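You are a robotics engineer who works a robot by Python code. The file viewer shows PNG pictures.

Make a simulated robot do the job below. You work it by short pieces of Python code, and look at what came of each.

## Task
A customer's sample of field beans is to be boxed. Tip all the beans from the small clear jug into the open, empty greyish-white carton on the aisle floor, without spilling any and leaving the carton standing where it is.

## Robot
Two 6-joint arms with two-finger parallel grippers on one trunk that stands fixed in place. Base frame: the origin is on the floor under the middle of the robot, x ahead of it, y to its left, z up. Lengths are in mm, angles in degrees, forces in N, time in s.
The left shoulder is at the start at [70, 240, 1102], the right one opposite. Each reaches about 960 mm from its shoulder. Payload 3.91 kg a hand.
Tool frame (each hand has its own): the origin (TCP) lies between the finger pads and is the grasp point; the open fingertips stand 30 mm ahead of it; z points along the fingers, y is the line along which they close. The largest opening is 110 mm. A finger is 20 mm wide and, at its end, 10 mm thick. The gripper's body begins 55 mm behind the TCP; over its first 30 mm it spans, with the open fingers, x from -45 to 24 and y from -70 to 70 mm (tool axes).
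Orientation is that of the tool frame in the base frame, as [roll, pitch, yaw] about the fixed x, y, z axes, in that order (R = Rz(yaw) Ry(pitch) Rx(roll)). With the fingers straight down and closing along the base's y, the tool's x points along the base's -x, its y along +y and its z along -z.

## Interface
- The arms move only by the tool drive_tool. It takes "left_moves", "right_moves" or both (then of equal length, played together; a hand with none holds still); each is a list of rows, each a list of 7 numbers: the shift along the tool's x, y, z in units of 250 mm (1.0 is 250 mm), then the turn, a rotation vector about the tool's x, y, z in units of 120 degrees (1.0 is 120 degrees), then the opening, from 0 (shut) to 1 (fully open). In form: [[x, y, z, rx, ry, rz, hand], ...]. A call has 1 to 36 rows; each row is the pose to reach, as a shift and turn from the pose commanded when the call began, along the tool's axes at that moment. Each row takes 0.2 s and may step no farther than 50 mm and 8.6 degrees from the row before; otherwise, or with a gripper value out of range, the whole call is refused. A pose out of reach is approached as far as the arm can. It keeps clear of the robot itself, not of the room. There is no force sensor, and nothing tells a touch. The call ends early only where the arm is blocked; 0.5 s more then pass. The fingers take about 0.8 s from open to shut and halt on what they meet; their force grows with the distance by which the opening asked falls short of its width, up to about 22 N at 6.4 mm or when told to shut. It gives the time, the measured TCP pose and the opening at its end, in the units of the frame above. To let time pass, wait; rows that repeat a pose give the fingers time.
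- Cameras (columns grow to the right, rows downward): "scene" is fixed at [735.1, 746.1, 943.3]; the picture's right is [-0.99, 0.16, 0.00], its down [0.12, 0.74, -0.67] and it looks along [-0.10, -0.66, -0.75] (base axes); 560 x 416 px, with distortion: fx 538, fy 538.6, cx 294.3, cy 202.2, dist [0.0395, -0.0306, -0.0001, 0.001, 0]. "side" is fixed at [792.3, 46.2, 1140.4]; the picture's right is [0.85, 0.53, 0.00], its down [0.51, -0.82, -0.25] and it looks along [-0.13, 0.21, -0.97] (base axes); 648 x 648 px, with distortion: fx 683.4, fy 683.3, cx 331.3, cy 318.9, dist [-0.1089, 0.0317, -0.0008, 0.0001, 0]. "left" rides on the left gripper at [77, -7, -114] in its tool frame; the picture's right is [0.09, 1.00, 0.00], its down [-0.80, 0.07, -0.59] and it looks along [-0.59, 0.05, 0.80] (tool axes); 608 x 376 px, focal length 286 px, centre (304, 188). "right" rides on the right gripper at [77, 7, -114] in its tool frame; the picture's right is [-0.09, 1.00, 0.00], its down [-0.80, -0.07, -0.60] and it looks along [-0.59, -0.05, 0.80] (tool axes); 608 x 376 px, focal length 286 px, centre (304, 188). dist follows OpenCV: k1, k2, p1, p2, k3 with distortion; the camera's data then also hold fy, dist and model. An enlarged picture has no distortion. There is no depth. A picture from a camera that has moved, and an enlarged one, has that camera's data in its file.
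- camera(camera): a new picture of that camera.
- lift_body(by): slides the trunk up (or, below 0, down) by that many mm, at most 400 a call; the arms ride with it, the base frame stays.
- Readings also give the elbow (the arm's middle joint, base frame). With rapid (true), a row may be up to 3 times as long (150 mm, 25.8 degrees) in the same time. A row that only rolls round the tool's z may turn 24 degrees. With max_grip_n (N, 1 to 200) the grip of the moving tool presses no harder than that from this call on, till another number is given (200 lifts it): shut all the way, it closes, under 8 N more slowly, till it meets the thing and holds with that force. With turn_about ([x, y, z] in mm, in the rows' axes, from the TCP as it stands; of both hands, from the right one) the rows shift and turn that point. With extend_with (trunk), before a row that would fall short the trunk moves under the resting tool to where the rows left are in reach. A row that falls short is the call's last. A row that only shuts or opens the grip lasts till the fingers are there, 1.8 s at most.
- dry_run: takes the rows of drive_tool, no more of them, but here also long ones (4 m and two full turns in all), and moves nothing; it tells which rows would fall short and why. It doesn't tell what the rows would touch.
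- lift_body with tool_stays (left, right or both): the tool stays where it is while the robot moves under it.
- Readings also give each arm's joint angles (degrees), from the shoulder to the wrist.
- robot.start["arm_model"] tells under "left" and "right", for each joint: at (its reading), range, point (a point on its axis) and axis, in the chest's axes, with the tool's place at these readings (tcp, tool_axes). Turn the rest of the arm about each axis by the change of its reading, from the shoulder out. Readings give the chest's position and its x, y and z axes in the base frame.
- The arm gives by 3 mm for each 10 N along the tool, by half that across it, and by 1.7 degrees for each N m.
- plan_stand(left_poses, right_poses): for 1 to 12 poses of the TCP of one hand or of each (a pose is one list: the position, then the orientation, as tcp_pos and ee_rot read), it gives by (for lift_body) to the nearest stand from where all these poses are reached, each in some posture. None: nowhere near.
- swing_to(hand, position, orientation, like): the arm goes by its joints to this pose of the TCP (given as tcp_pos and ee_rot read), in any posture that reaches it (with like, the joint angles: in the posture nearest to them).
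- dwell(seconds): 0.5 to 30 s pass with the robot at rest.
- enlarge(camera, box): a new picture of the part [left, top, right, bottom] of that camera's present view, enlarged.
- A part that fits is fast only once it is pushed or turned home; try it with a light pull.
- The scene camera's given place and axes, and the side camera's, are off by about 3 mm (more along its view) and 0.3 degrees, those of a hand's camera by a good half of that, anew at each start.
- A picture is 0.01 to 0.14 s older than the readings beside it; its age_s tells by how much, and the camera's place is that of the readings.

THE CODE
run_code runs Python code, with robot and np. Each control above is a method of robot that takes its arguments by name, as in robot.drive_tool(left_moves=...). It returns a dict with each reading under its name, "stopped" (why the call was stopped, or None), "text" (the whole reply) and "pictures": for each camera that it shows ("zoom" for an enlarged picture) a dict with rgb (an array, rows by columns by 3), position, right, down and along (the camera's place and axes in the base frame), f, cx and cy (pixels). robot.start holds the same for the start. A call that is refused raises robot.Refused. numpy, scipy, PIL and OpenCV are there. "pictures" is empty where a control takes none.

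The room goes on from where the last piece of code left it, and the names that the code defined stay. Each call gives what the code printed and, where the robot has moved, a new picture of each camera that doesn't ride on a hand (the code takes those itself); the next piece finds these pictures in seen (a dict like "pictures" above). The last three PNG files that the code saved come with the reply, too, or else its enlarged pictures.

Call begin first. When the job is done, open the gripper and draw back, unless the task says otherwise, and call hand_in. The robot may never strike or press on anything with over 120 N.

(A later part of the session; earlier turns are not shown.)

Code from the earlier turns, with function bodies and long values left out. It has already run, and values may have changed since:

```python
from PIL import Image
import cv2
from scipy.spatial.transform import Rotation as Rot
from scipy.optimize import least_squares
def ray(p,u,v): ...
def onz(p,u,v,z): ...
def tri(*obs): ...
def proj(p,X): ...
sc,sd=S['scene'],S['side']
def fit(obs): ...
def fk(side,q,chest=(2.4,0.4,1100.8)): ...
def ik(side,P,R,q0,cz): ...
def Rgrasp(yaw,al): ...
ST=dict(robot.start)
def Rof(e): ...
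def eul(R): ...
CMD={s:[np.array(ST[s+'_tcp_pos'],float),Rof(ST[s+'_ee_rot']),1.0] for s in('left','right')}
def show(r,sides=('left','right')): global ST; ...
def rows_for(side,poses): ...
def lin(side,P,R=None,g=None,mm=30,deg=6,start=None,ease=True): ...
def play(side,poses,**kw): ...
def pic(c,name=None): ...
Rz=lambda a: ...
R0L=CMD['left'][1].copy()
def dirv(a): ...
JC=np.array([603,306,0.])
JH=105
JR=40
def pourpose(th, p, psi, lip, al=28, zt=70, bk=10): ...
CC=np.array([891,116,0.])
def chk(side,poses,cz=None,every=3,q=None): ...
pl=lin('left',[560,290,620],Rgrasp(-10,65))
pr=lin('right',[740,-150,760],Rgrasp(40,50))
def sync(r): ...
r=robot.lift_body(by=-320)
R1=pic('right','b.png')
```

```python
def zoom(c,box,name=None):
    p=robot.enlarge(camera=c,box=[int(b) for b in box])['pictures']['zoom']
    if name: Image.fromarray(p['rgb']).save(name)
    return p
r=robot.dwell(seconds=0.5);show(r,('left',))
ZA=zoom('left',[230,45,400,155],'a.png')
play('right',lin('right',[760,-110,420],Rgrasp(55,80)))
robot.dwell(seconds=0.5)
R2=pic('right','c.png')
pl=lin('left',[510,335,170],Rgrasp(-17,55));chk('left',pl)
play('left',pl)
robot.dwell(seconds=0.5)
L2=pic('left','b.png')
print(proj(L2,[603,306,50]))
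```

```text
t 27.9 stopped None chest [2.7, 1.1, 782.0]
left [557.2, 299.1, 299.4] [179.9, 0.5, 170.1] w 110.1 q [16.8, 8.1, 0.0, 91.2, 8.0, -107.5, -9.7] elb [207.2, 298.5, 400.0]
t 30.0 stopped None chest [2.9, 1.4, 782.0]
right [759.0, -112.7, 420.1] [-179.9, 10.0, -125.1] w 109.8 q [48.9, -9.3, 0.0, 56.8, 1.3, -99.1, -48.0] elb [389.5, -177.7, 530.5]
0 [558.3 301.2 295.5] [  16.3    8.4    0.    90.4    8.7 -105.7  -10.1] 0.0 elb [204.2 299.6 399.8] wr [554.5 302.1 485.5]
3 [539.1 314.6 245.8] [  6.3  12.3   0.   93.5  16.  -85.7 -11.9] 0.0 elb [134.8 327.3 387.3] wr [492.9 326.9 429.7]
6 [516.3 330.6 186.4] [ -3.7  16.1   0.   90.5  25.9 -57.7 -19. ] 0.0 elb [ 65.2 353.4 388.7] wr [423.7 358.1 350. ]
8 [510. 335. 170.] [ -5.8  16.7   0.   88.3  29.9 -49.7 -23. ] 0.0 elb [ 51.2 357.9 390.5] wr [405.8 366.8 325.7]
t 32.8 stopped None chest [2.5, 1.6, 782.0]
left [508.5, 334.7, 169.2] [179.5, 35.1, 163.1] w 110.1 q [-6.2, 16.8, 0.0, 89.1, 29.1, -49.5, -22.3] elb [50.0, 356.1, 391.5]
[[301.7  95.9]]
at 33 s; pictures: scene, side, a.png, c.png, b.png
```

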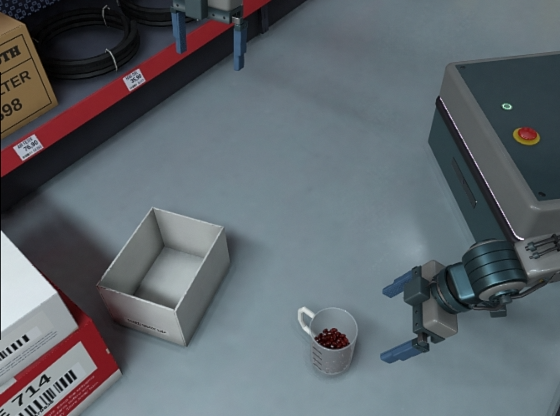

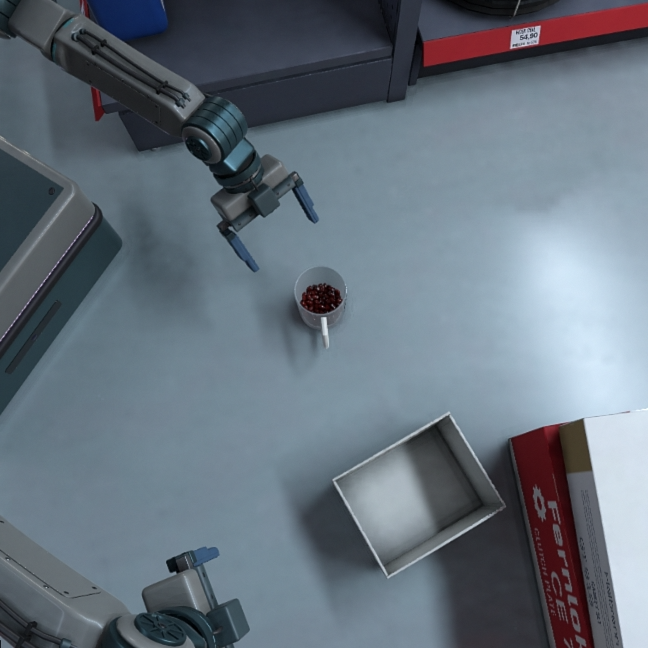

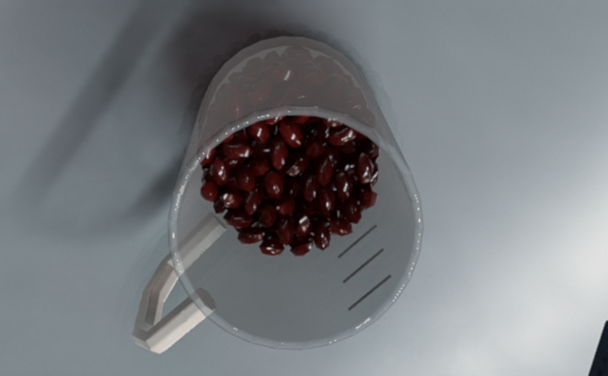

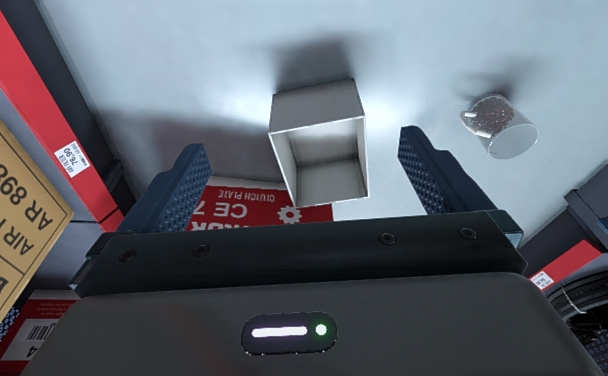

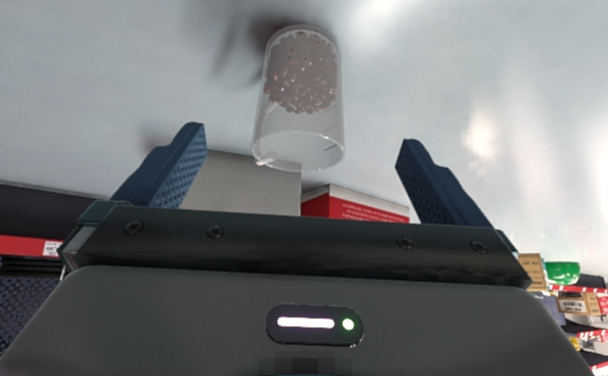

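```python
ZB=zoom('left',[175,15,435,175],'a.png')
ZC=zoom('right',[220,70,450,212],'b.png')
rimA=[(293,107),(169,225),(423,225),(298,349),(207,141),(384,139),(388,311),(206,312)]
print(fit([(ZA,rimA),(L2,[(252,147),(344,152),(298,131),(298,171)]),(R2,[(488,149),(538,133),(507,159),(519,124)])]))
for z in (100,105,110):
    pts=np.array([onz(ZA,u,v,z)[:2] for u,v in rimA])
    r=least_squares(lambda q:np.hypot(*(pts-q[:2]).T)-q[2],[600,300,40]);print(z,r.x,r.fun)
print('base near',onz(ZA,287,30,0),onz(L2,302,24,0))
for a,b,c in [((269,133),(152,208),(388,577)),((365,115),(225,226),(333,480)),((369,197),(176,310),(449,413)),((296,206),(97,286),(505,507))]:
    print(tri((R2,*a),(sc,*b),(sd,*c)),tri((R2,*a),(sc,*b)),onz(R2,*a,124))
print('carton bottom',onz(R2,273,94,0),onz(R2,353,78,0))
```

```text
(array([609.5, 304.4, 106.7,  41.2]), array([ 2.9,  1.1,  0.3, -2.6,  3. ,  2.2, -1.5, -2.1,  0.5, -0.5, -1.2,  1.2,  3.1, -5.5,  1.4, -2.5]))
100 [609.4 304.4  42.4] [-0.3  0.2 -0.1  0.1  0.4 -0.2  0.4 -0.6]
105 [607.3 304.4  41.7] [-0.3  0.2 -0.1  0.1  0.4 -0.2  0.4 -0.6]
110 [605.2 304.4  41. ] [-0.2  0.2 -0.1  0.1  0.4 -0.2  0.3 -0.6]
base near [566.  306.4   0. ] [568.9 311.7   0. ]
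(array([915.6,  -6.5, 127.5]), [4.9, 9.8, 5.1]) (array([912.5,  -5.9, 128.6]), [7.3, 7.3]) [923.3  -4.1 124. ]
(array([776.4,  66.8, 128.8]), [6.0, 12.0, 6.1]) (array([773.2,  66.9, 129.7]), [9.0, 9.0]) [783.5  70.3 124. ]
(array([871.7, 239.3, 128.5]), [5.8, 10.8, 5.2]) (array([868.9, 238.3, 128.8]), [8.3, 8.3]) [879.9 244.5 124. ]
(array([1009. ,  164.8,  125.3]), [3.0, 9.2, 6.4]) (array([1005. ,  164.3,  126. ]), [5.9, 5.9]) [1013.8  167.   124. ]
carton bottom [921.9  -7.3   0. ] [784.9  66.9   0. ]
at 33 s; pictures: a.png, b.png
```

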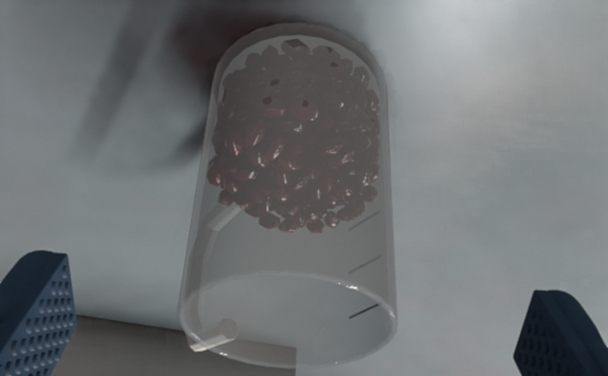

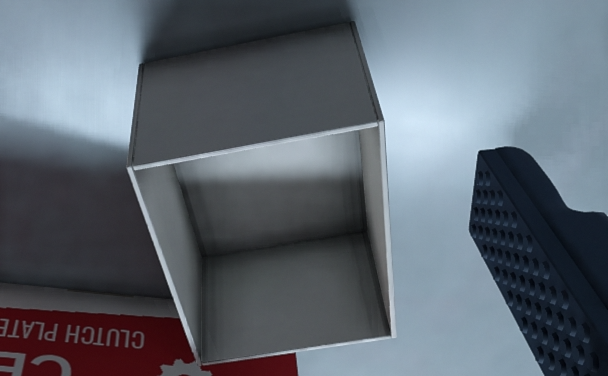

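```python
rimB=[(180,315),(397,325),(285,271),(290,368),(215,282),(360,288),(350,359),(230,355)]
print(fit([(ZA,rimA),(ZB,rimB)]))
# carton
for z in (120,124,128,132):
    print(z,[onz(ZC,*a,z)[:2] for a in [(127,167),(384,121),(396,337),(202,364)]])
print(onz(ZC,140,64,0),onz(ZC,354,21,0))
def overlay(p,name,curves):
    im=p['rgb'].copy()
    for c in curves:
        uv=proj(p,c);cv2.polylines(im,[np.round(uv).astype(np.int32)],False,(0,255,0),1)
    Image.fromarray(im).save(name)
def circ(c,r,z): return np.array([[c[0]+r*np.cos(a),c[1]+r*np.sin(a),z] for a in np.linspace(0,2*np.pi,40)])
q=fit([(ZA,rimA),(ZB,rimB)])[0]
overlay(ZA,'a.png',[circ(q,q[3],q[2]),circ(q,q[3]-2,0)])
overlay(ZB,'b.png',[circ(q,q[3],q[2]),circ(q,q[3]-2,0)])
print('handle',tri((ZA,148,348),(ZB,194,348)),tri((ZA,206,300),(ZB,229,328)))
```

```text
(array([605.7, 304.7, 109.2,  40.9]), array([ 0.1,  0.8, -0.1,  0.2,  1. , -0.1,  0.3, -0.1, -0.6,  0.5,  0.3,  1.8, -1.1, -0.2, -1.5, -1.3]))
120 [array([926.7,  -3.3]), array([784.6,  74.1]), array([881. , 250.8]), array([1019.8,  175.1])]
124 [array([924.5,  -5.1]), array([783.7,  71.5]), array([879.2, 246.4]), array([1016.5,  171.5])]
128 [array([922.2,  -6.9]), array([782.9,  68.9]), array([877.4, 242.1]), array([1013.3,  167.9])]
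132 [array([919.9,  -8.7]), array([782. ,  66.3]), array([875.6, 237.7]), array([1010.1,  164.3])]
[922.   -7.2   0. ] [783.4  67.7   0. ]
handle (array([648.8, 248.2,  96.5]), [0.7, 0.7]) (array([631.9, 271.2,  95.6]), [0.4, 0.4])
at 33 s; pictures: a.png, b.png
```

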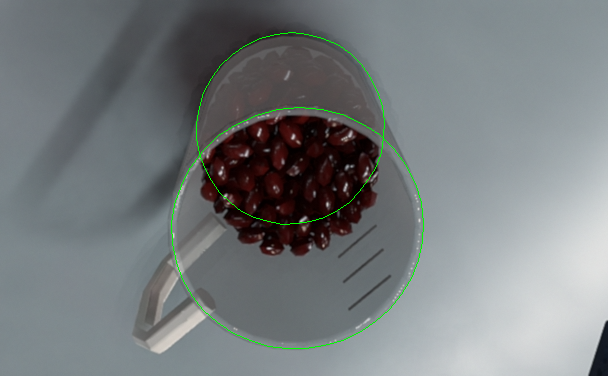

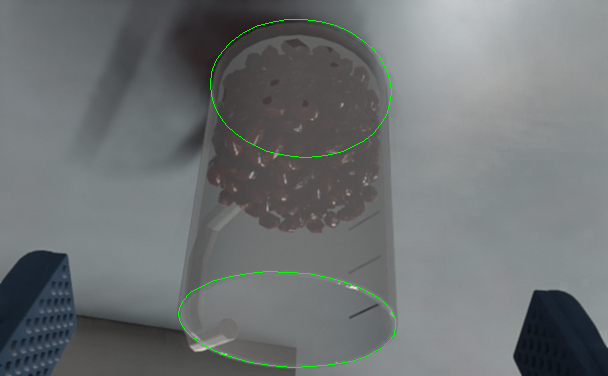

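```python
JC=np.array([605.7,304.7,0.]);JH=109;JR=41
YAW,AL,ZT,BK=-17,30,68,12
RG=Rgrasp(YAW,AL);PG=JC-dirv(YAW)*BK+[0,0,ZT]
pre=PG-RG[:,2]*75
pl=lin('left',pre,RG,mm=20,deg=4);q=chk('left',pl)
chk('left',lin('left',PG,RG,start=(pre,RG,1),mm=15),q=q)
play('left',pl)
robot.dwell(seconds=0.5)
L3=pic('left')
overlay(L3,'a.png',[circ(JC,41,109),circ(JC,38,0)])
zoom('scene',[270,230,540,416],'b.png');
```

```text
0 [510.6 334.8 168.2] [ -5.9  16.7   0.   87.8  30.4 -48.6 -23.6] 0.0 elb [ 50.6 357.5 390.4] wr [404.6 367.2 322.5]
3 [517.8 332.3 147.3] [ -6.3  15.8   0.   82.1  39.  -36.2 -32.8] 0.0 elb [ 47.4 351.7 388.8] wr [392.1 370.7 284.5]
6 [527.3 328.9 119.4] [ -5.   14.3   0.   71.7  66.7 -22.9 -61.9] 0.0 elb [ 55.8 341.3 385.7] wr [379.2 374.2 229.5]
9 [532.1 327.2 105.5] [ -3.4  13.5   0.   65.   92.8 -20.6 -88.9] 0.0 elb [ 66.8 335.5 384. ] wr [374.7 375.3 200.5]
0 [534.8 326.4 103.9] [ -2.9  13.3   0.   64.3  93.3 -20.7 -89.6] 0.0 elb [ 70.4 334.2 383.6] wr [377.4 374.5 198.8]
3 [563.2 317.7  86.8] [  2.7  11.5   0.   55.6  99.4 -21.2 -98.5] 0.0 elb [109.7 321.7 382.9] wr [405.8 365.8 181.7]
6 [591.6 309.   69.6] [   9.1    9.9    0.    44.9  108.2  -22.1 -110.1] 0.0 elb [154.8 310.5 387.7] wr [434.2 357.1 164.5]
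7 [594.2 308.2  68. ] [   9.8    9.8    0.    43.7  109.2  -22.3 -111.4] 0.0 elb [159.5 309.5 388.6] wr [436.8 356.3 162.9]
t 35.9 stopped None chest [2.5, 1.5, 782.0]
left [532.0, 326.9, 103.0] [179.8, 60.1, 162.9] w 110.1 q [-3.7, 13.5, 0.0, 65.8, 92.7, -20.3, -88.8] elb [64.2, 335.3, 381.0]
at 36 s; pictures: scene, side, a.png, b.png
```

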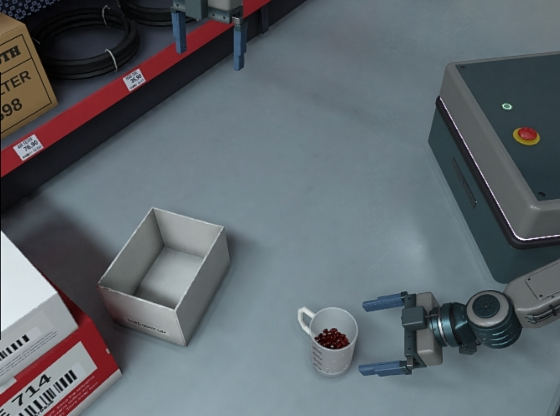

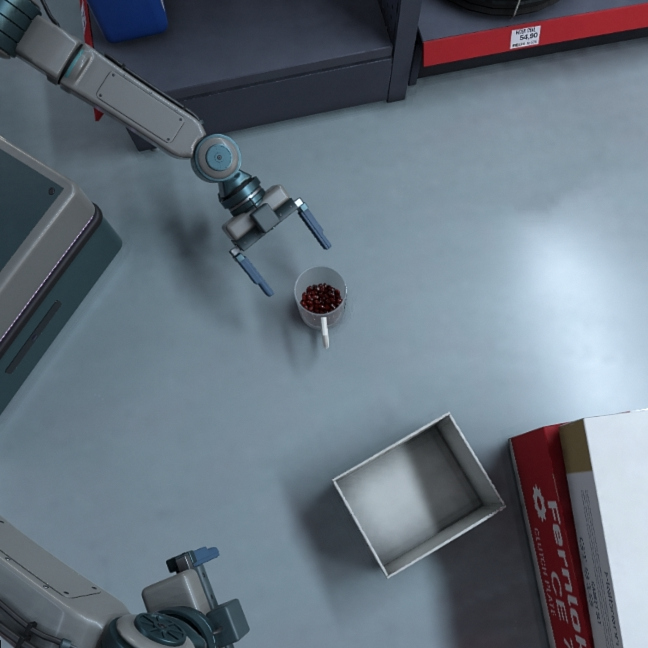

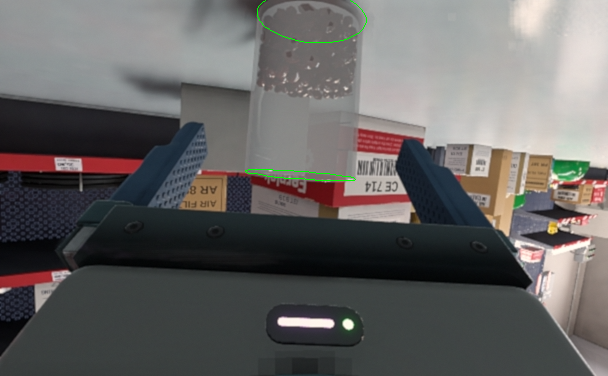

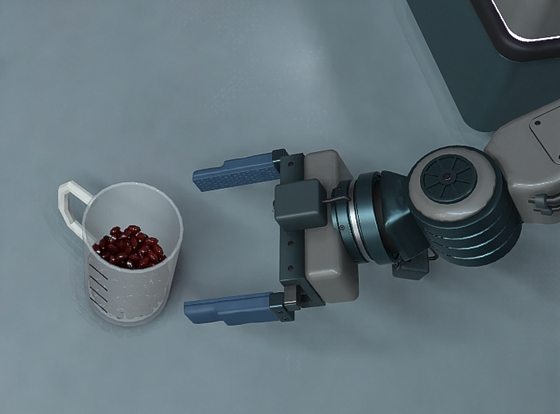

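```python
play('left',lin('left',PG+[0,0,1],RG,mm=10))
robot.dwell(seconds=0.5)
L4=pic('left')
overlay(L4,'a.png',[circ(JC,41,109),circ(JC,38,0)])
zoom('scene',[270,260,470,410],'b.png');zoom('side',[210,170,400,360],'c.png');
```

```text
t 39.0 stopped None chest [2.7, 1.4, 782.0]
left [592.8, 309.0, 67.9] [179.7, 60.2, 162.9] w 110.1 q [9.1, 9.9, 0.0, 45.5, 108.1, -21.9, -110.1] elb [152.4, 310.7, 385.0]
at 40 s; pictures: scene, side, a.png, b.png, c.png
```

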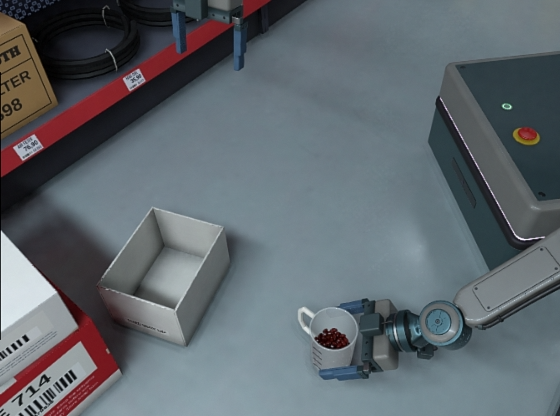

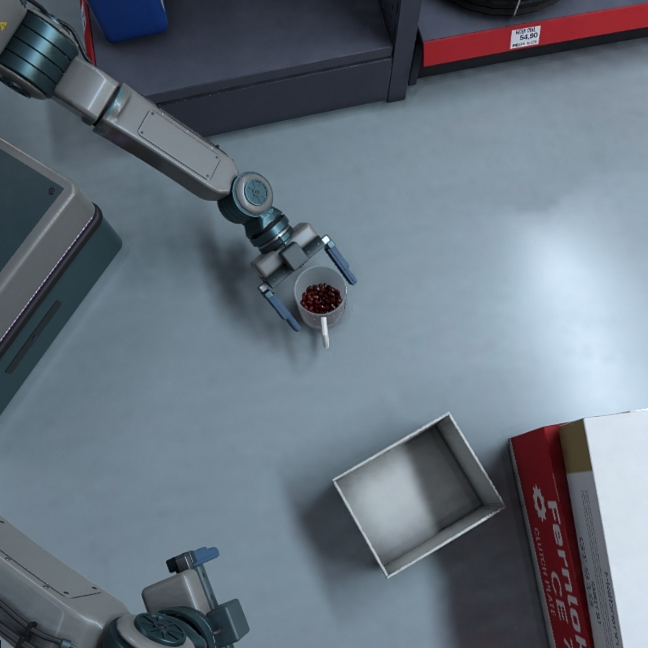

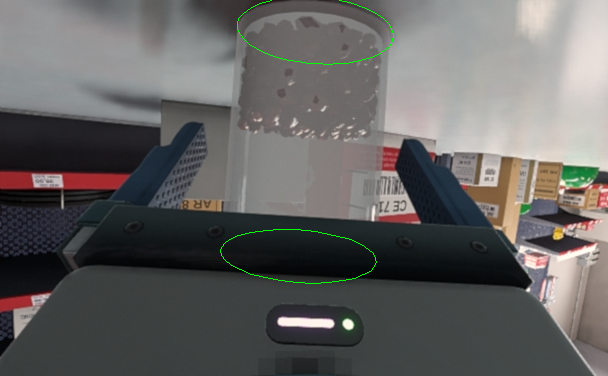

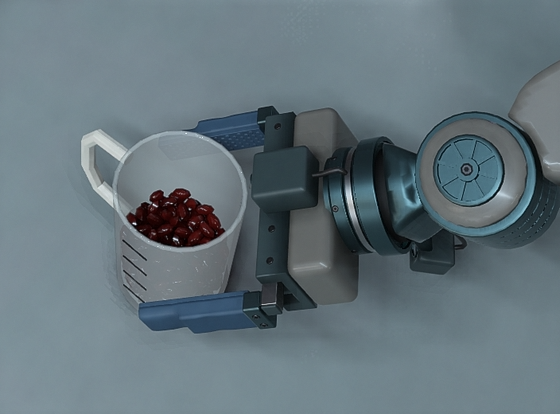

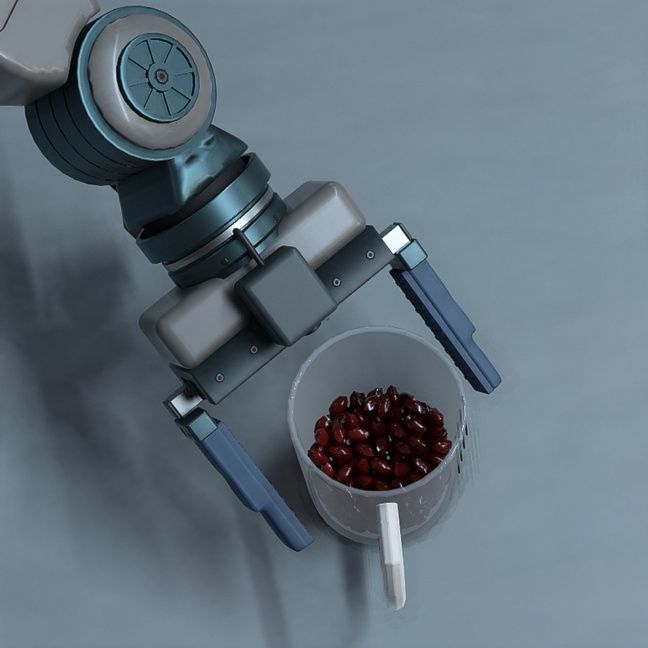

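```python
P1=PG+[0,0,1]-RG[:,1]*2+dirv(YAW)*2
play('left',[(P1,RG,1.0)]*2+[(P1,RG,g) for g in (0.95,0.9,0.85,0.81,0.78,0.75,0.72,0.69,0.65,0.6,0.6)])
r=play('left',[(P1,RG,0.0)]*3)
GP=np.array(r['left_tcp_pos']);GR=Rof(r['left_ee_rot'])
L5=pic('left')
play('left',lin('left',P1+[0,0,35],RG,mm=8))
robot.dwell(seconds=0.5)
L6=pic('left')
Image.fromarray(np.vstack([L5['rgb'],L6['rgb']])).save('a.png')
zoom('scene',[270,250,470,400],'b.png');
```

```text
t 43.5 stopped None chest [2.4, 1.3, 782.0]
left [594.2, 305.9, 68.4] [179.4, 60.2, 162.6] w 80.5 q [9.3, 9.7, 0.0, 45.3, 108.2, -21.6, -110.5] elb [157.0, 308.5, 388.6]
t 44.3 stopped None chest [2.5, 1.3, 782.0]
left [594.2, 305.9, 68.4] [179.4, 60.2, 162.6] w 80.5 q [9.3, 9.7, 0.0, 45.3, 108.3, -21.6, -110.5] elb [157.0, 308.5, 388.6]
t 46.9 stopped None chest [2.7, 1.5, 782.0]
left [594.4, 305.8, 103.7] [179.8, 60.0, 162.9] w 82.4 q [5.4, 10.5, 0.0, 56.9, 88.8, -20.5, -88.4] elb [130.2, 315.0, 383.2]
at 47 s; pictures: scene, side, a.png, b.png
```

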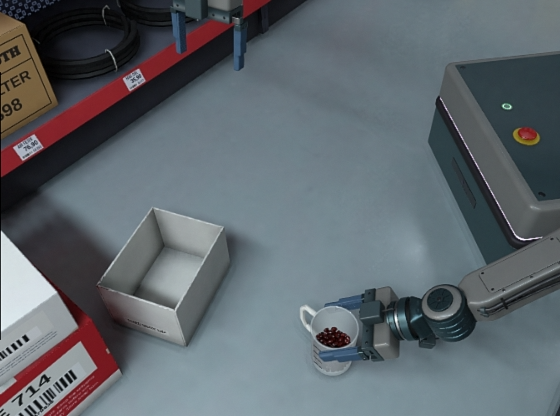

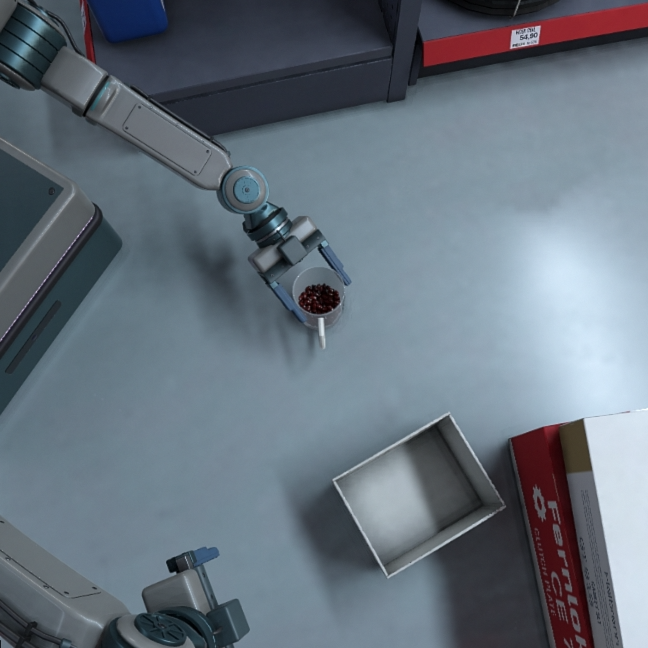

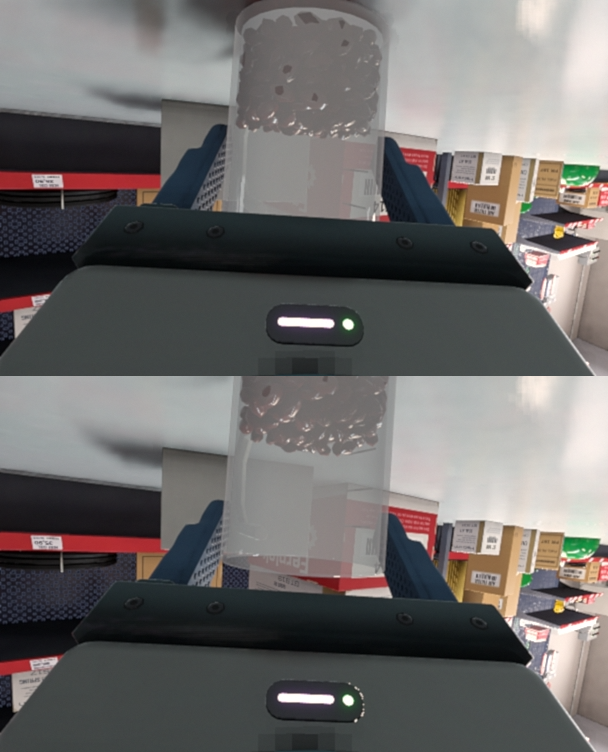

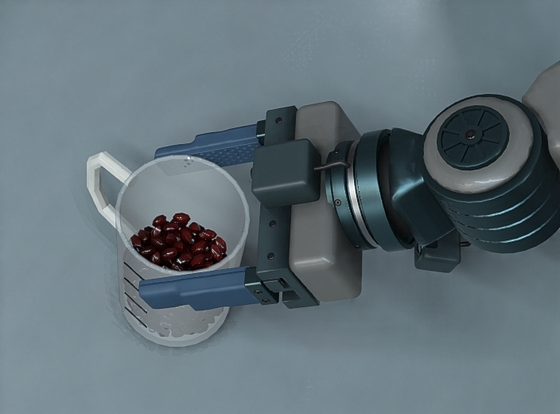

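```python
r=robot.dwell(seconds=0.5);print(r['text'])
Za=zoom('side',[260,235,380,355]);overlay(Za,'a.png',[circ(JC,41,109),circ(JC,38,0)])
Zb=zoom('right',[430,75,560,175]);overlay(Zb,'b.png',[circ(JC,41,109),circ(JC,38,0)])
Zc=zoom('scene',[280,285,380,385],'c.png')
```

```text
t: 47.9
left_tcp_pos: [594.6, 305.8, 103.7]
left_ee_rot: [179.8, 60.0, 162.9]
left_grip_width: 82.4
left_joint angles: [5.4, 10.5, 0.0, 56.9, 88.8, -20.5, -88.4]
left_elbow: [130.2, 315.0, 383.2]
right_tcp_pos: [759.1, -112.7, 419.8]
right_ee_rot: [-179.8, 10.0, -125.1]
right_grip_width: 109.8
right_joint angles: [48.9, -9.3, 0.0, 56.7, 1.2, -99.0, -48.0]
right_elbow: [389.2, -174.0, 530.5]
trunk travel left (down, up): [-277.0, 663.0]
chest position: [2.8, 1.5, 782.0]
chest axes: [[1.0, 0.0, -0.0033], [0.0, 1.0, -0.0008], [0.0033, 0.0008, 1.0]]
at 48 s; pictures: scene, side, a.png, b.png, c.png
```

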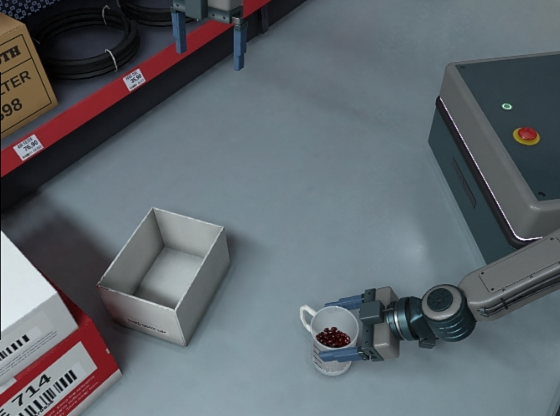

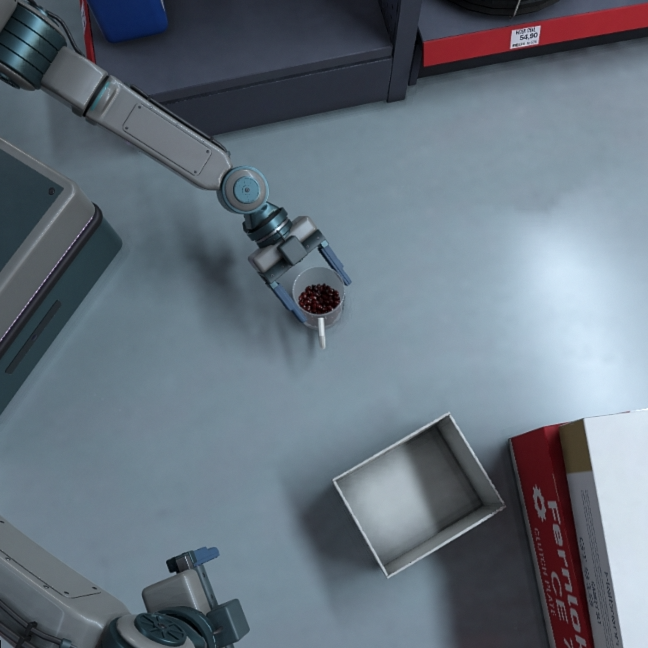

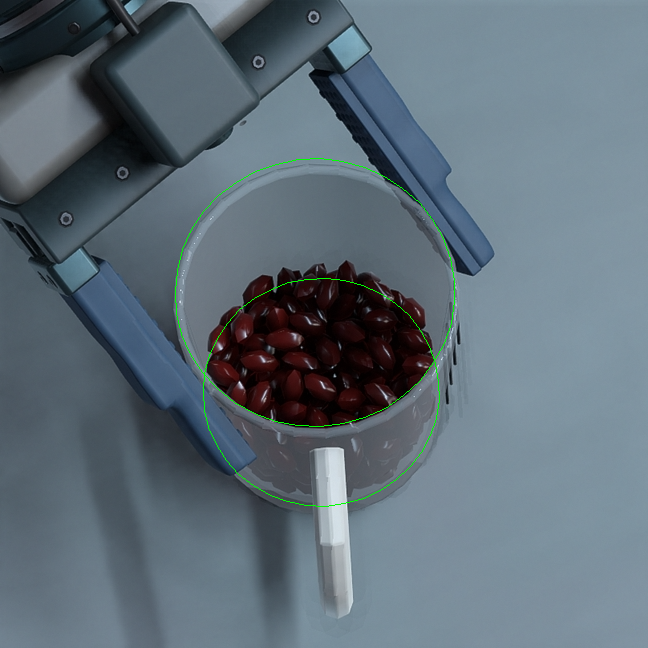

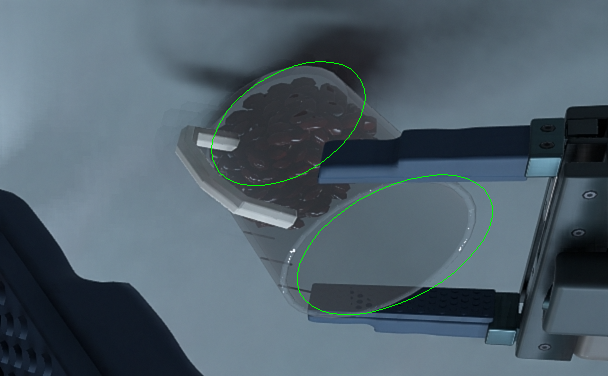

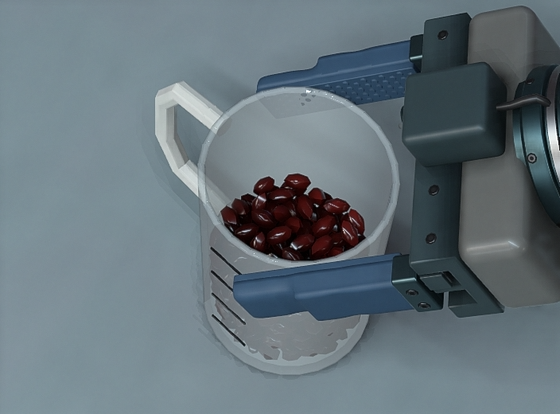

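```python
Pn=CMD['left'][0].copy()
play('left',[(Pn,RG,g) for g in (0.8,0.85,0.9,1.0,1.0,1.0)])
P2=P1+[0,0,-5]
play('left',lin('left',P2,RG,mm=12))
r=play('left',[(P2,RG,0.0)])
r=robot.dwell(seconds=1.0);show(r,('left',))
A0=pic('left');S0=zoom('scene',[280,285,380,385])
play('left',[(P2+[0,0,z],RG,0.0) for z in (1.5,3,4.5,6)])
A1=pic('left');S1=zoom('scene',[280,285,380,385])
r=robot.dwell(seconds=2.0);show(r,('left',))
A2=pic('left')
def shift(a,b,box):
    l,t,rr,bb=box
    A=cv2.cvtColor(a['rgb'],cv2.COLOR_RGB2GRAY);B=cv2.cvtColor(b['rgb'],cv2.COLOR_RGB2GRAY)
    m=cv2.matchTemplate(B,A[t:bb,l:rr],cv2.TM_CCOEFF_NORMED);_,mx,_,loc=cv2.minMaxLoc(m)
    return loc[0]-l,loc[1]-t,round(mx,2)
print(shift(A0,A1,(255,60,365,150)),shift(A0,A2,(255,60,365,150)),'scene',shift(S0,S1,(150,80,215,200)))
Image.fromarray(np.hstack([x['rgb'][:230,190:430] for x in (A0,A1,A2)])).save('a.png')
Image.fromarray(np.hstack([S0['rgb'],S1['rgb']])).save('b.png')
```

```text
t 50.3 stopped None chest [2.6, 1.5, 782.0]
left [595.5, 306.3, 104.8] [-179.9, 60.2, 163.2] w 109.6 q [5.4, 10.6, 0.0, 56.7, 90.1, -20.6, -89.5] elb [130.2, 315.0, 383.2]
t 51.9 stopped None chest [2.7, 1.4, 782.0]
left [594.6, 307.0, 63.5] [180.0, 60.4, 163.2] w 109.6 q [10.0, 9.6, 0.0, 43.4, 111.2, -22.3, -113.5] elb [160.5, 307.5, 386.6]
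t 53.2 stopped None chest [2.8, 1.5, 782.0]
left [594.4, 306.9, 63.5] [179.7, 60.2, 163.0] w 79.7 q [9.9, 9.6, 0.0, 43.6, 110.5, -22.0, -113.0] elb [160.5, 307.5, 386.6]
t 54.2 stopped None chest [2.8, 1.5, 782.0]
left [594.4, 306.9, 63.5] [179.7, 60.2, 163.0] w 79.7 q [9.9, 9.6, 0.0, 43.6, 110.6, -22.0, -113.0] elb [160.5, 307.5, 386.6]
t 55.6 stopped None chest [2.9, 1.5, 782.0]
left [595.5, 305.7, 69.4] [179.8, 60.1, 163.0] w 79.7 q [9.2, 9.7, 0.0, 45.6, 107.6, -21.6, -109.6] elb [155.5, 307.9, 387.1]
t 57.6 stopped None chest [2.9, 1.5, 782.0]
left [594.8, 306.6, 70.1] [179.8, 60.1, 163.0] w 79.7 q [9.1, 9.7, 0.0, 45.8, 107.2, -21.6, -109.2] elb [155.5, 307.9, 387.1]
(0, 0, 0.99) (0, 0, 0.99) scene (1, -6, 0.98)
at 58 s; pictures: scene, side, a.png, b.png
```

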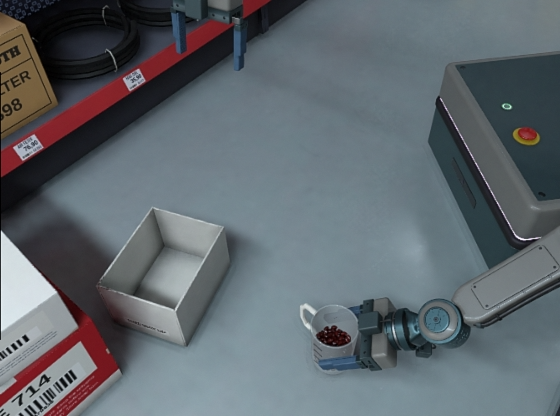

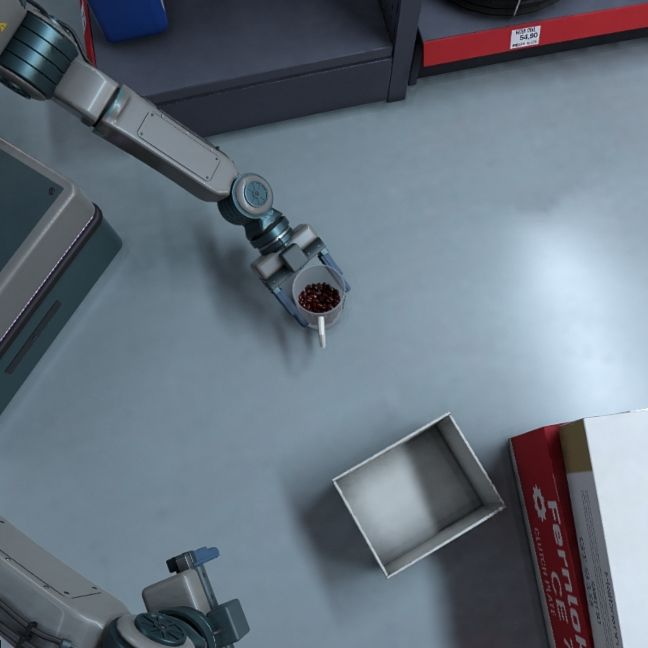

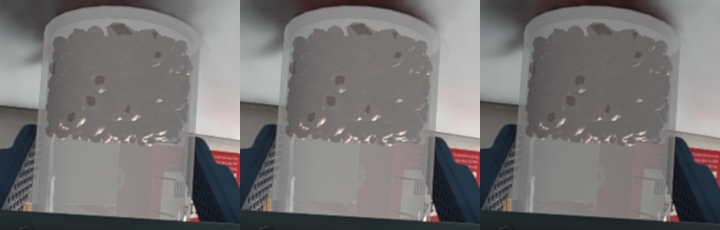

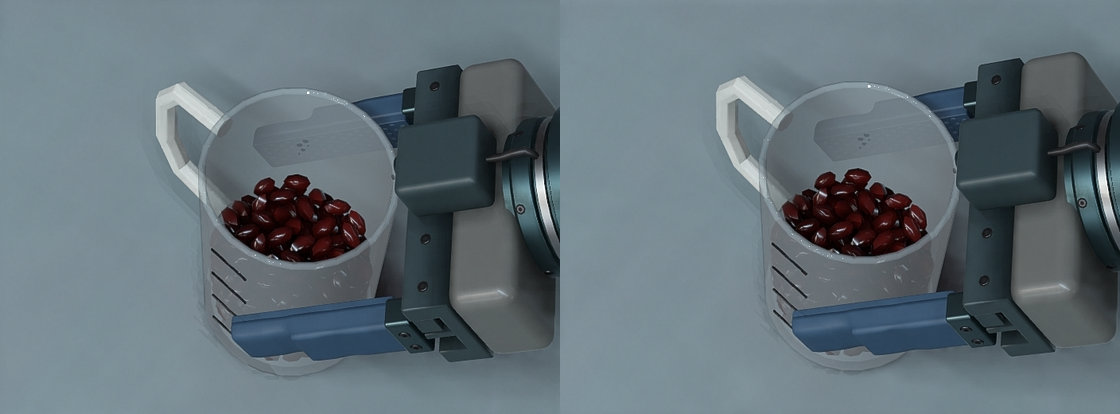

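```python
def subshift(a,b,box=(255,70,365,150)):
    l,t,rr,bb=box
    A=cv2.cvtColor(a['rgb'],cv2.COLOR_RGB2GRAY);B=cv2.cvtColor(b['rgb'],cv2.COLOR_RGB2GRAY)
    A=cv2.resize(A,None,fx=4,fy=4,interpolation=cv2.INTER_CUBIC);B=cv2.resize(B,None,fx=4,fy=4,interpolation=cv2.INTER_CUBIC)
    m=cv2.matchTemplate(B,A[4*t:4*bb,4*l:4*rr],cv2.TM_CCOEFF_NORMED);_,mx,_,loc=cv2.minMaxLoc(m)
    return loc[0]/4-l,loc[1]/4-t,round(mx,2)
play('left',[(P2+[0,0,z],RG,0.0) for z in (4,2,1,0,-1,-2,-2.5,-2.5)])
B1=pic('left');print('pressed',subshift(A0,B1))
play('left',lin('left',P2+[0,0,35],RG,mm=8))
B2=pic('left');print('lifted',subshift(A0,B2))
robot.dwell(seconds=3)
B3=pic('left');print('3 s later',subshift(A0,B3))
Image.fromarray(np.hstack([x['rgb'][:230,190:430] for x in (A0,B1,B2,B3)])).save('a.png')
```

```text
t 59.2 stopped None chest [2.2, 1.2, 782.1]
left [594.6, 306.5, 63.8] [179.6, 60.3, 162.6] w 79.7 q [10.1, 9.6, 0.0, 43.2, 111.3, -22.2, -113.8] elb [162.8, 307.4, 387.8]
pressed (0.0, 0.0, 1.0)
t 61.3 stopped None chest [2.9, 1.6, 782.0]
left [594.1, 307.9, 99.5] [179.7, 60.1, 162.9] w 79.7 q [5.9, 10.4, 0.0, 55.3, 91.9, -20.5, -91.9] elb [130.1, 312.2, 384.1]
lifted (0.0, 0.0, 0.99)
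3 s later (0.0, 0.0, 0.99)
at 64 s; pictures: scene, side, a.png
```

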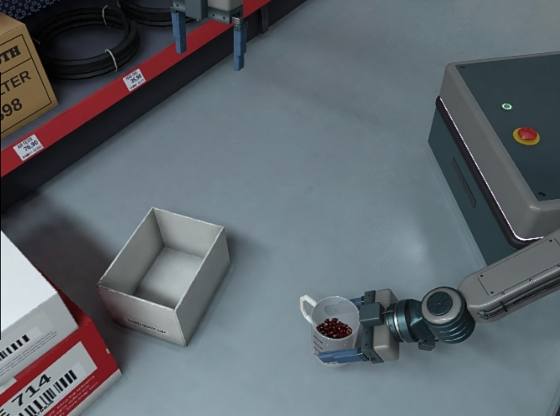

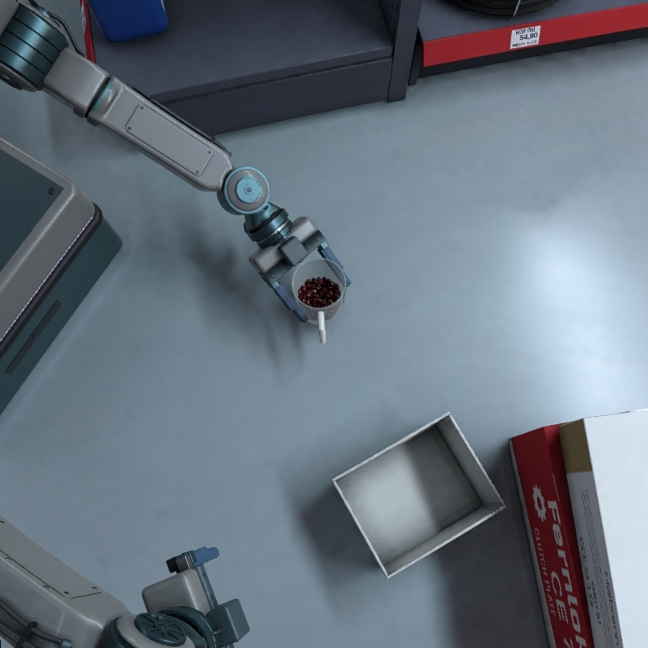

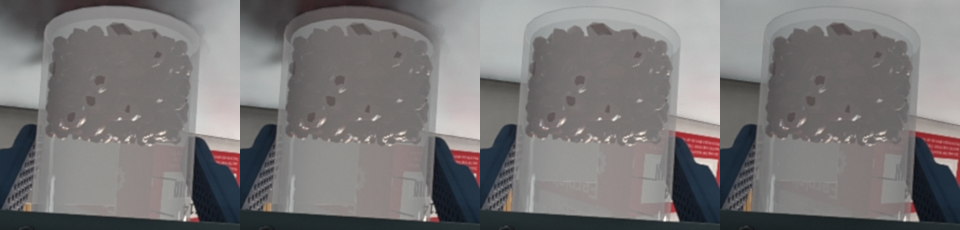

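```python
AL,ZT,BK=30,63.5,10.5
C4=np.array([[922,-7],[783,68],[877,241],[1013,167.]]);CH=128
CC=np.r_[C4.mean(0),0]
def boxpts(x,y,z,n=6): return np.array([[a,b,c] for a in np.linspace(*x,n) for b in np.linspace(*y,n+3) for c in np.linspace(*z,n)])
G=np.vstack([boxpts((-10,10),(40,56),(-55,30)),boxpts((-10,10),(-56,-40),(-55,30)),boxpts((-24,24),(-70,70),(-85,-55)),boxpts((-48,24),(-22,22),(-95,-55)),boxpts((-28,28),(-62,62),(-115,-85)),boxpts((30,102),(-32,20),(-145,-95)),
   np.array([[50*np.cos(a),50*np.sin(a),z] for a in np.linspace(0,6.28,16) for z in np.linspace(-240,-115,8)])])
J=np.vstack([circ((0,0),39+3*z/109,z) for z in np.linspace(0,109,10)]+[np.array([dirv(-39)*r+[0,0,z] for r in (50,65,80) for z in (30,50,70,102)])])
W=np.array([np.r_[C4[i]+(C4[(i+1)%4]-C4[i])*s,z] for i in range(4) for s in np.linspace(0,1,50) for z in np.linspace(CH-80,CH,9)])
from scipy.spatial import cKDTree
TW=cKDTree(W)
def pourpose(th,p,psi,lip):
    Rj=Rot.from_rotvec(dirv(p+90)*np.radians(th)).as_matrix()@Rz(p-psi)
    L=dirv(psi)*JR+[0,0,JH];O=np.array(lip)-Rj@L
    return O+Rj@np.array([-BK,0,ZT]),Rj@Rgrasp(0,AL),Rj,O
def clear(P,R,Rj,O):
    g=G@R.T+P;j=J@Rj.T+O
    return round(TW.query(g)[0].min()),round(TW.query(j)[0].min()),round(g[:,2].min()),round(j[:,2].min()),round(max(g[:,0].max(),j[:,0].max()))
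print('red box',onz(R1,206,68,0),onz(R1,380,60,0),onz(sc,122,374,0), 'top',tri((sc,90,320),(sd,510,438)))
for p,psi in ((95,75),(85,75),(-110,-75)):
    q=[20,0,0,60,0,-30,0] if psi>0 else [20,0,0,60,60,-30,-60]
    for th in (0,20,40,55,70,85,100,115,130,140):
        lip=CC-dirv(p)*25+[0,0,np.interp(th,[0,40,70,85,100,140],[265,230,188,175,170,170])]
        P,R,Rj,O=pourpose(th,p,psi,lip)
        q,e=ik('left',P,R,q,550);pts=fk('left',q,(2.4,.4,550))[2]
        print(p,psi,th,lip[2],P,q,round(e,1),'elb',pts[3],'clr',clear(P,R,Rj,O))
```

```text
red box [1272.3  -33.7   -0. ] [1012.2  322.8    0. ] [978.7 278.9   0. ] top (array([981.3, 253.2, 155.6]), [13.5, 13.5])
95 75 0 265.0 [894.6  47.9 219.5] [ 55.  -19.9   0.   31.1 -58.8 -44.8  58.5] 0.0 elb [397.7 100.  347. ] clr (68, 28, 179, 156, 980)
95 75 20 247.5 [895.8  35.  219.7] [ 52.4 -18.7   0.   38.1 -40.2 -41.   58.6] 0.0 elb [390.3 108.3 330.3] clr (75, 25, 177, 146, 982)
95 75 40 230.0 [896.3  29.  223.2] [ 49.9 -16.7   0.   43.5 -20.3 -37.1  58.4] 0.0 elb [383.8 122.2 313.8] clr (62, 23, 167, 148, 983)
95 75 55 209.0 [896.3  29.4 218.7] [ 48.1 -14.6   0.   45.1  -4.2 -32.4  57.6] 0.0 elb [379.2 136.3 301.5] clr (45, 20, 156, 148, 983)
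95 75 70 188.0 [895.9  34.  213.5] [ 46.6 -12.4   0.   45.1  15.3 -27.3  53.4] 0.0 elb [375.1 152.  290.7] clr (33, 26, 149, 153, 982)
95 75 85 175.0 [895.1  42.5 214.6] [ 45.4 -10.2   0.   44.5  39.6 -23.5  44.2] 0.0 elb [371.9 167.2 282.5] clr (31, 40, 152, 168, 981)
95 75 100 170.0 [894.1  54.4 221. ] [ 44.6  -8.3   0.   43.3  67.7 -22.2  31. ] 0.0 elb [369.8 180.8 276.9] clr (33, 58, 155, 169, 979)
95 75 115 170.0 [892.8  68.8 228.9] [ 44.3  -6.7   0.   41.   96.4 -23.6  17. ] 0.0 elb [369.4 191.9 274.4] clr (30, 66, 155, 169, 977)
95 75 130 170.0 [891.4  84.7 232.7] [ 44.8  -5.6   0.   36.6 122.3 -28.2   5.4] 0.0 elb [372.2 199.9 276.1] clr (25, 66, 148, 169, 975)
95 75 140 170.0 [890.5  95.7 233. ] [ 45.7  -5.1   0.   32.3 136.6 -33.1   0.5] 0.0 elb [376.7 203.2 280.7] clr (21, 66, 127, 169, 973)
85 75 0 265.0 [882.7  49.7 219.5] [ 47.6 -18.9   0.   45.4 -43.7 -41.1  36.6] 0.0 elb [370.7 107.2 304.9] clr (65, 28, 179, 156, 963)
85 75 20 247.5 [881.5  36.8 219.7] [ 47.  -17.3   0.   48.6 -23.3 -41.   37.1] 0.0 elb [370.7 118.1 299.4] clr (77, 26, 177, 146, 963)
85 75 40 230.0 [881.   30.7 223.2] [ 46.4 -14.8   0.   50.7  -2.6 -40.2  38.1] 0.0 elb [371.3 135.1 292.6] clr (59, 21, 167, 148, 964)
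85 75 55 209.0 [881.   31.1 218.7] [ 45.8 -12.5   0.   50.1  14.1 -37.7  37.9] 0.0 elb [371.4 151.3 286.7] clr (41, 21, 156, 148, 965)
85 75 70 188.0 [881.4  35.7 213.5] [ 45.3 -10.    0.   47.9  33.2 -34.9  35. ] 0.0 elb [371.8 168.5 282.1] clr (29, 30, 149, 153, 967)
85 75 85 175.0 [882.2  44.3 214.6] [ 45.3  -7.7   0.   45.2  54.  -33.3  29.9] 0.0 elb [373.3 184.7 280. ] clr (28, 41, 152, 168, 968)
85 75 100 170.0 [883.2  56.2 221. ] [ 45.6  -5.7   0.   42.   75.4 -33.5  24. ] 0.0 elb [375.8 198.7 280.3] clr (31, 57, 155, 169, 970)
85 75 115 170.0 [884.5  70.6 228.9] [ 46.2  -4.2   0.   37.8  96.1 -35.4  18.3] 0.0 elb [379.7 209.8 283.3] clr (27, 67, 155, 169, 972)
85 75 130 170.0 [885.9  86.5 232.7] [ 47.7  -3.1   0.   31.5 115.9 -39.4  12.9] 0.0 elb [386.7 217.4 290.8] clr (25, 67, 148, 169, 973)
85 75 140 170.0 [886.8  97.5 233. ] [ 49.4  -2.7   0.   25.3 128.2 -43.6   9.9] 0.0 elb [394.6 220.4 300.6] clr (23, 66, 127, 169, 974)
-110 -75 0 265.0 [912.7 185.3 219.5] [ 55.3   3.2   0.   34.5  48.5 -46.6 -57.1] 0.0 elb [418.3 262.5 335.1] clr (68, 28, 179, 156, 970)
-110 -75 20 247.5 [917.1 197.4 219.7] [ 53.    1.6   0.   40.4  30.8 -43.1 -59.5] 0.0 elb [409.8 251.  321.1] clr (74, 27, 177, 146, 974)
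-110 -75 40 230.0 [919.2 203.2 223.2] [ 50.6  -0.8   0.   45.1  12.3 -38.6 -61.9] 0.0 elb [399.9 234.3 306.9] clr (57, 20, 167, 148, 980)
-110 -75 55 209.0 [919.1 202.8 218.7] [ 48.7  -2.8   0.   46.2  -2.6 -33.1 -62.8] 0.0 elb [391.3 219.8 296.3] clr (39, 23, 156, 144, 983)
-110 -75 70 188.0 [917.5 198.4 213.5] [ 46.9  -4.9   0.   45.8 -21.1 -26.7 -59.8] 0.0 elb [382.7 205.  287.3] clr (26, 11, 149, 139, 984)
-110 -75 85 175.0 [914.6 190.4 214.6] [ 45.6  -6.8   0.   44.8 -45.8 -21.7 -50.1] 0.0 elb [375.3 191.2 280.9] clr (26, 19, 152, 144, 982)
-110 -75 100 170.0 [910.5 179.2 221. ] [ 44.6  -8.5   0.   43.2 -77.4 -19.5 -33.3] 0.0 elb [369.6 179.3 277. ] clr (29, 29, 155, 148, 980)
-110 -75 115 170.0 [905.6 165.6 228.9] [  44.2   -9.7    0.    40.7 -110.1  -21.2  -14.9] 0.0 elb [366.5 170.5 275.7] clr (27, 43, 155, 151, 979)
-110 -75 130 170.0 [900.1 150.6 232.7] [  44.6  -10.4    0.    36.  -136.9  -27.    -2. ] 0.0 elb [367.9 165.6 278.5] clr (26, 47, 148, 156, 977)
-110 -75 140 170.0 [896.3 140.2 233. ] [  45.5  -10.5    0.    31.4 -150.1  -32.6    2.1] 0.0 elb [372.3 164.7 283.6] clr (26, 50, 127, 160, 975)
at 64 s; pictures: none, as the robot has not moved
```

```python
pr=lin('right',[760,-220,340],Rgrasp(68,66))
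q=chk('right',pr,every=20);chk('right',pr[-1:],cz=550,q=q)
play('right',pr)
p1=lin('left',[600,303,260],RG,mm=15);q=chk('left',p1,every=8)
p2=lin('left',[790,140,290],Rgrasp(-3,30),mm=18,start=p1[-1]);q=chk('left',p2,every=8,q=q)
chk('left',p2[-1:],cz=650,q=q)
play('left',p1);print(subshift(A0,pic('left')))
play('left',p2);print(subshift(A0,pic('left')))
r=robot.lift_body(by=-130,tool_stays='both');show(r)
print(subshift(A0,pic('left')))
```

```text
0 [ 760.  -116.1  415.6] [ 48.7  -8.7   0.   55.5   2.5 -97.7 -49. ] 0.0 elb [ 388.3 -178.7  530.9] wr [ 740.2 -145.6  602.2]
6 [ 760. -220.  340.] [ 44.4   4.5   0.   49.8  25.8 -86.5 -70.7] 0.0 elb [ 371.  -272.3  505.4] wr [ 731.  -291.6  513.6]
0 [ 760. -220.  340.] [  55.4    5.2    0.    67.2   27.9 -112.3  -58.9] 0.0 elb [ 417.7 -277.3  335.6] wr [ 731.  -291.6  513.6]
t 66.1 stopped None chest [2.8, 1.2, 782.0]
right [758.5, -219.6, 340.1] [180.0, 24.0, -112.4] w 109.8 q [43.9, 4.7, 0.0, 51.6, 26.1, -87.2, -70.0] elb [366.4, -273.2, 501.4]
0 [595.6 305.7 100.6] [  6.1  10.3   0.   54.7  91.7 -20.8 -91.7] 0.0 elb [133.6 313.4 384.3] wr [438.2 353.8 195.6]
8 [598.  304.2 186.6] [  0.7  12.5   0.   75.6  57.8 -25.1 -52.5] 0.0 elb [ 95.4 328.6 383.2] wr [440.6 352.4 281.6]
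16 [600. 303. 260.] [ -1.1  14.8   0.   89.   43.4 -32.5 -33.5] 0.0 elb [ 83.5 344.3 386.4] wr [442.7 351.1 355. ]
0 [601.1 302.  260.2] [ -0.9  14.6   0.   88.9  43.1 -32.5 -33.3] 0.0 elb [ 84.5 343.1 386.1] wr [443.7 349.9 355.2]
8 [669.4 243.5 271. ] [  8.1   4.5   0.   82.5  24.6 -32.9 -23.4] 0.0 elb [148.1 272.1 381.4] wr [508.4 277.4 366. ]
16 [765.  161.4 286.1] [ 22.1  -6.4   0.   65.7  -1.9 -28.1  -4.7] 0.0 elb [242.4 193.9 413.3] wr [601.1 175.3 381.1]
21 [790. 140. 290.] [ 26.4  -8.6   0.   59.3 -10.4 -26.1   3.1] 0.0 elb [269.1 178.6 429.3] wr [625.7 148.6 385.1]
0 [790. 140. 290.] [ 27.5 -10.5   0.   78.4  -8.6 -46.3  -1.1] 0.0 elb [274.9 165.3 303.2] wr [625.7 148.6 385.1]
t 69.9 stopped None chest [2.7, 1.2, 782.0]
left [599.8, 304.5, 260.3] [179.8, 60.0, 162.8] w 79.7 q [-1.3, 14.9, 0.0, 89.8, 42.9, -32.4, -32.9] elb [81.6, 347.8, 388.5]
(0.25, 0.0, 0.96)
t 74.8 stopped None chest [3.2, -0.1, 781.6]
left [789.6, 140.5, 290.7] [179.4, 60.5, 176.8] w 79.7 q [25.9, -8.7, 0.0, 60.9, -11.1, -26.4, 3.4] elb [264.3, 178.0, 425.6]
(-0.25, 0.5, 0.87)
t 77.0 stopped None chest [3.4, -0.1, 684.8]
left [788.9, 141.4, 291.7] [179.5, 60.5, 176.8] w 79.7 q [26.3, -10.2, 0.0, 75.5, -9.3, -41.3, -0.3] elb [264.0, 168.4, 335.0]
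right [757.5, -222.0, 340.8] [180.0, 24.0, -112.4] w 109.8 q [46.6, 5.1, 0.0, 62.4, 26.6, -99.4, -64.4] elb [379.3, -277.6, 418.9]
(-0.25, 0.5, 0.88)
at 77 s; pictures: scene, side
```

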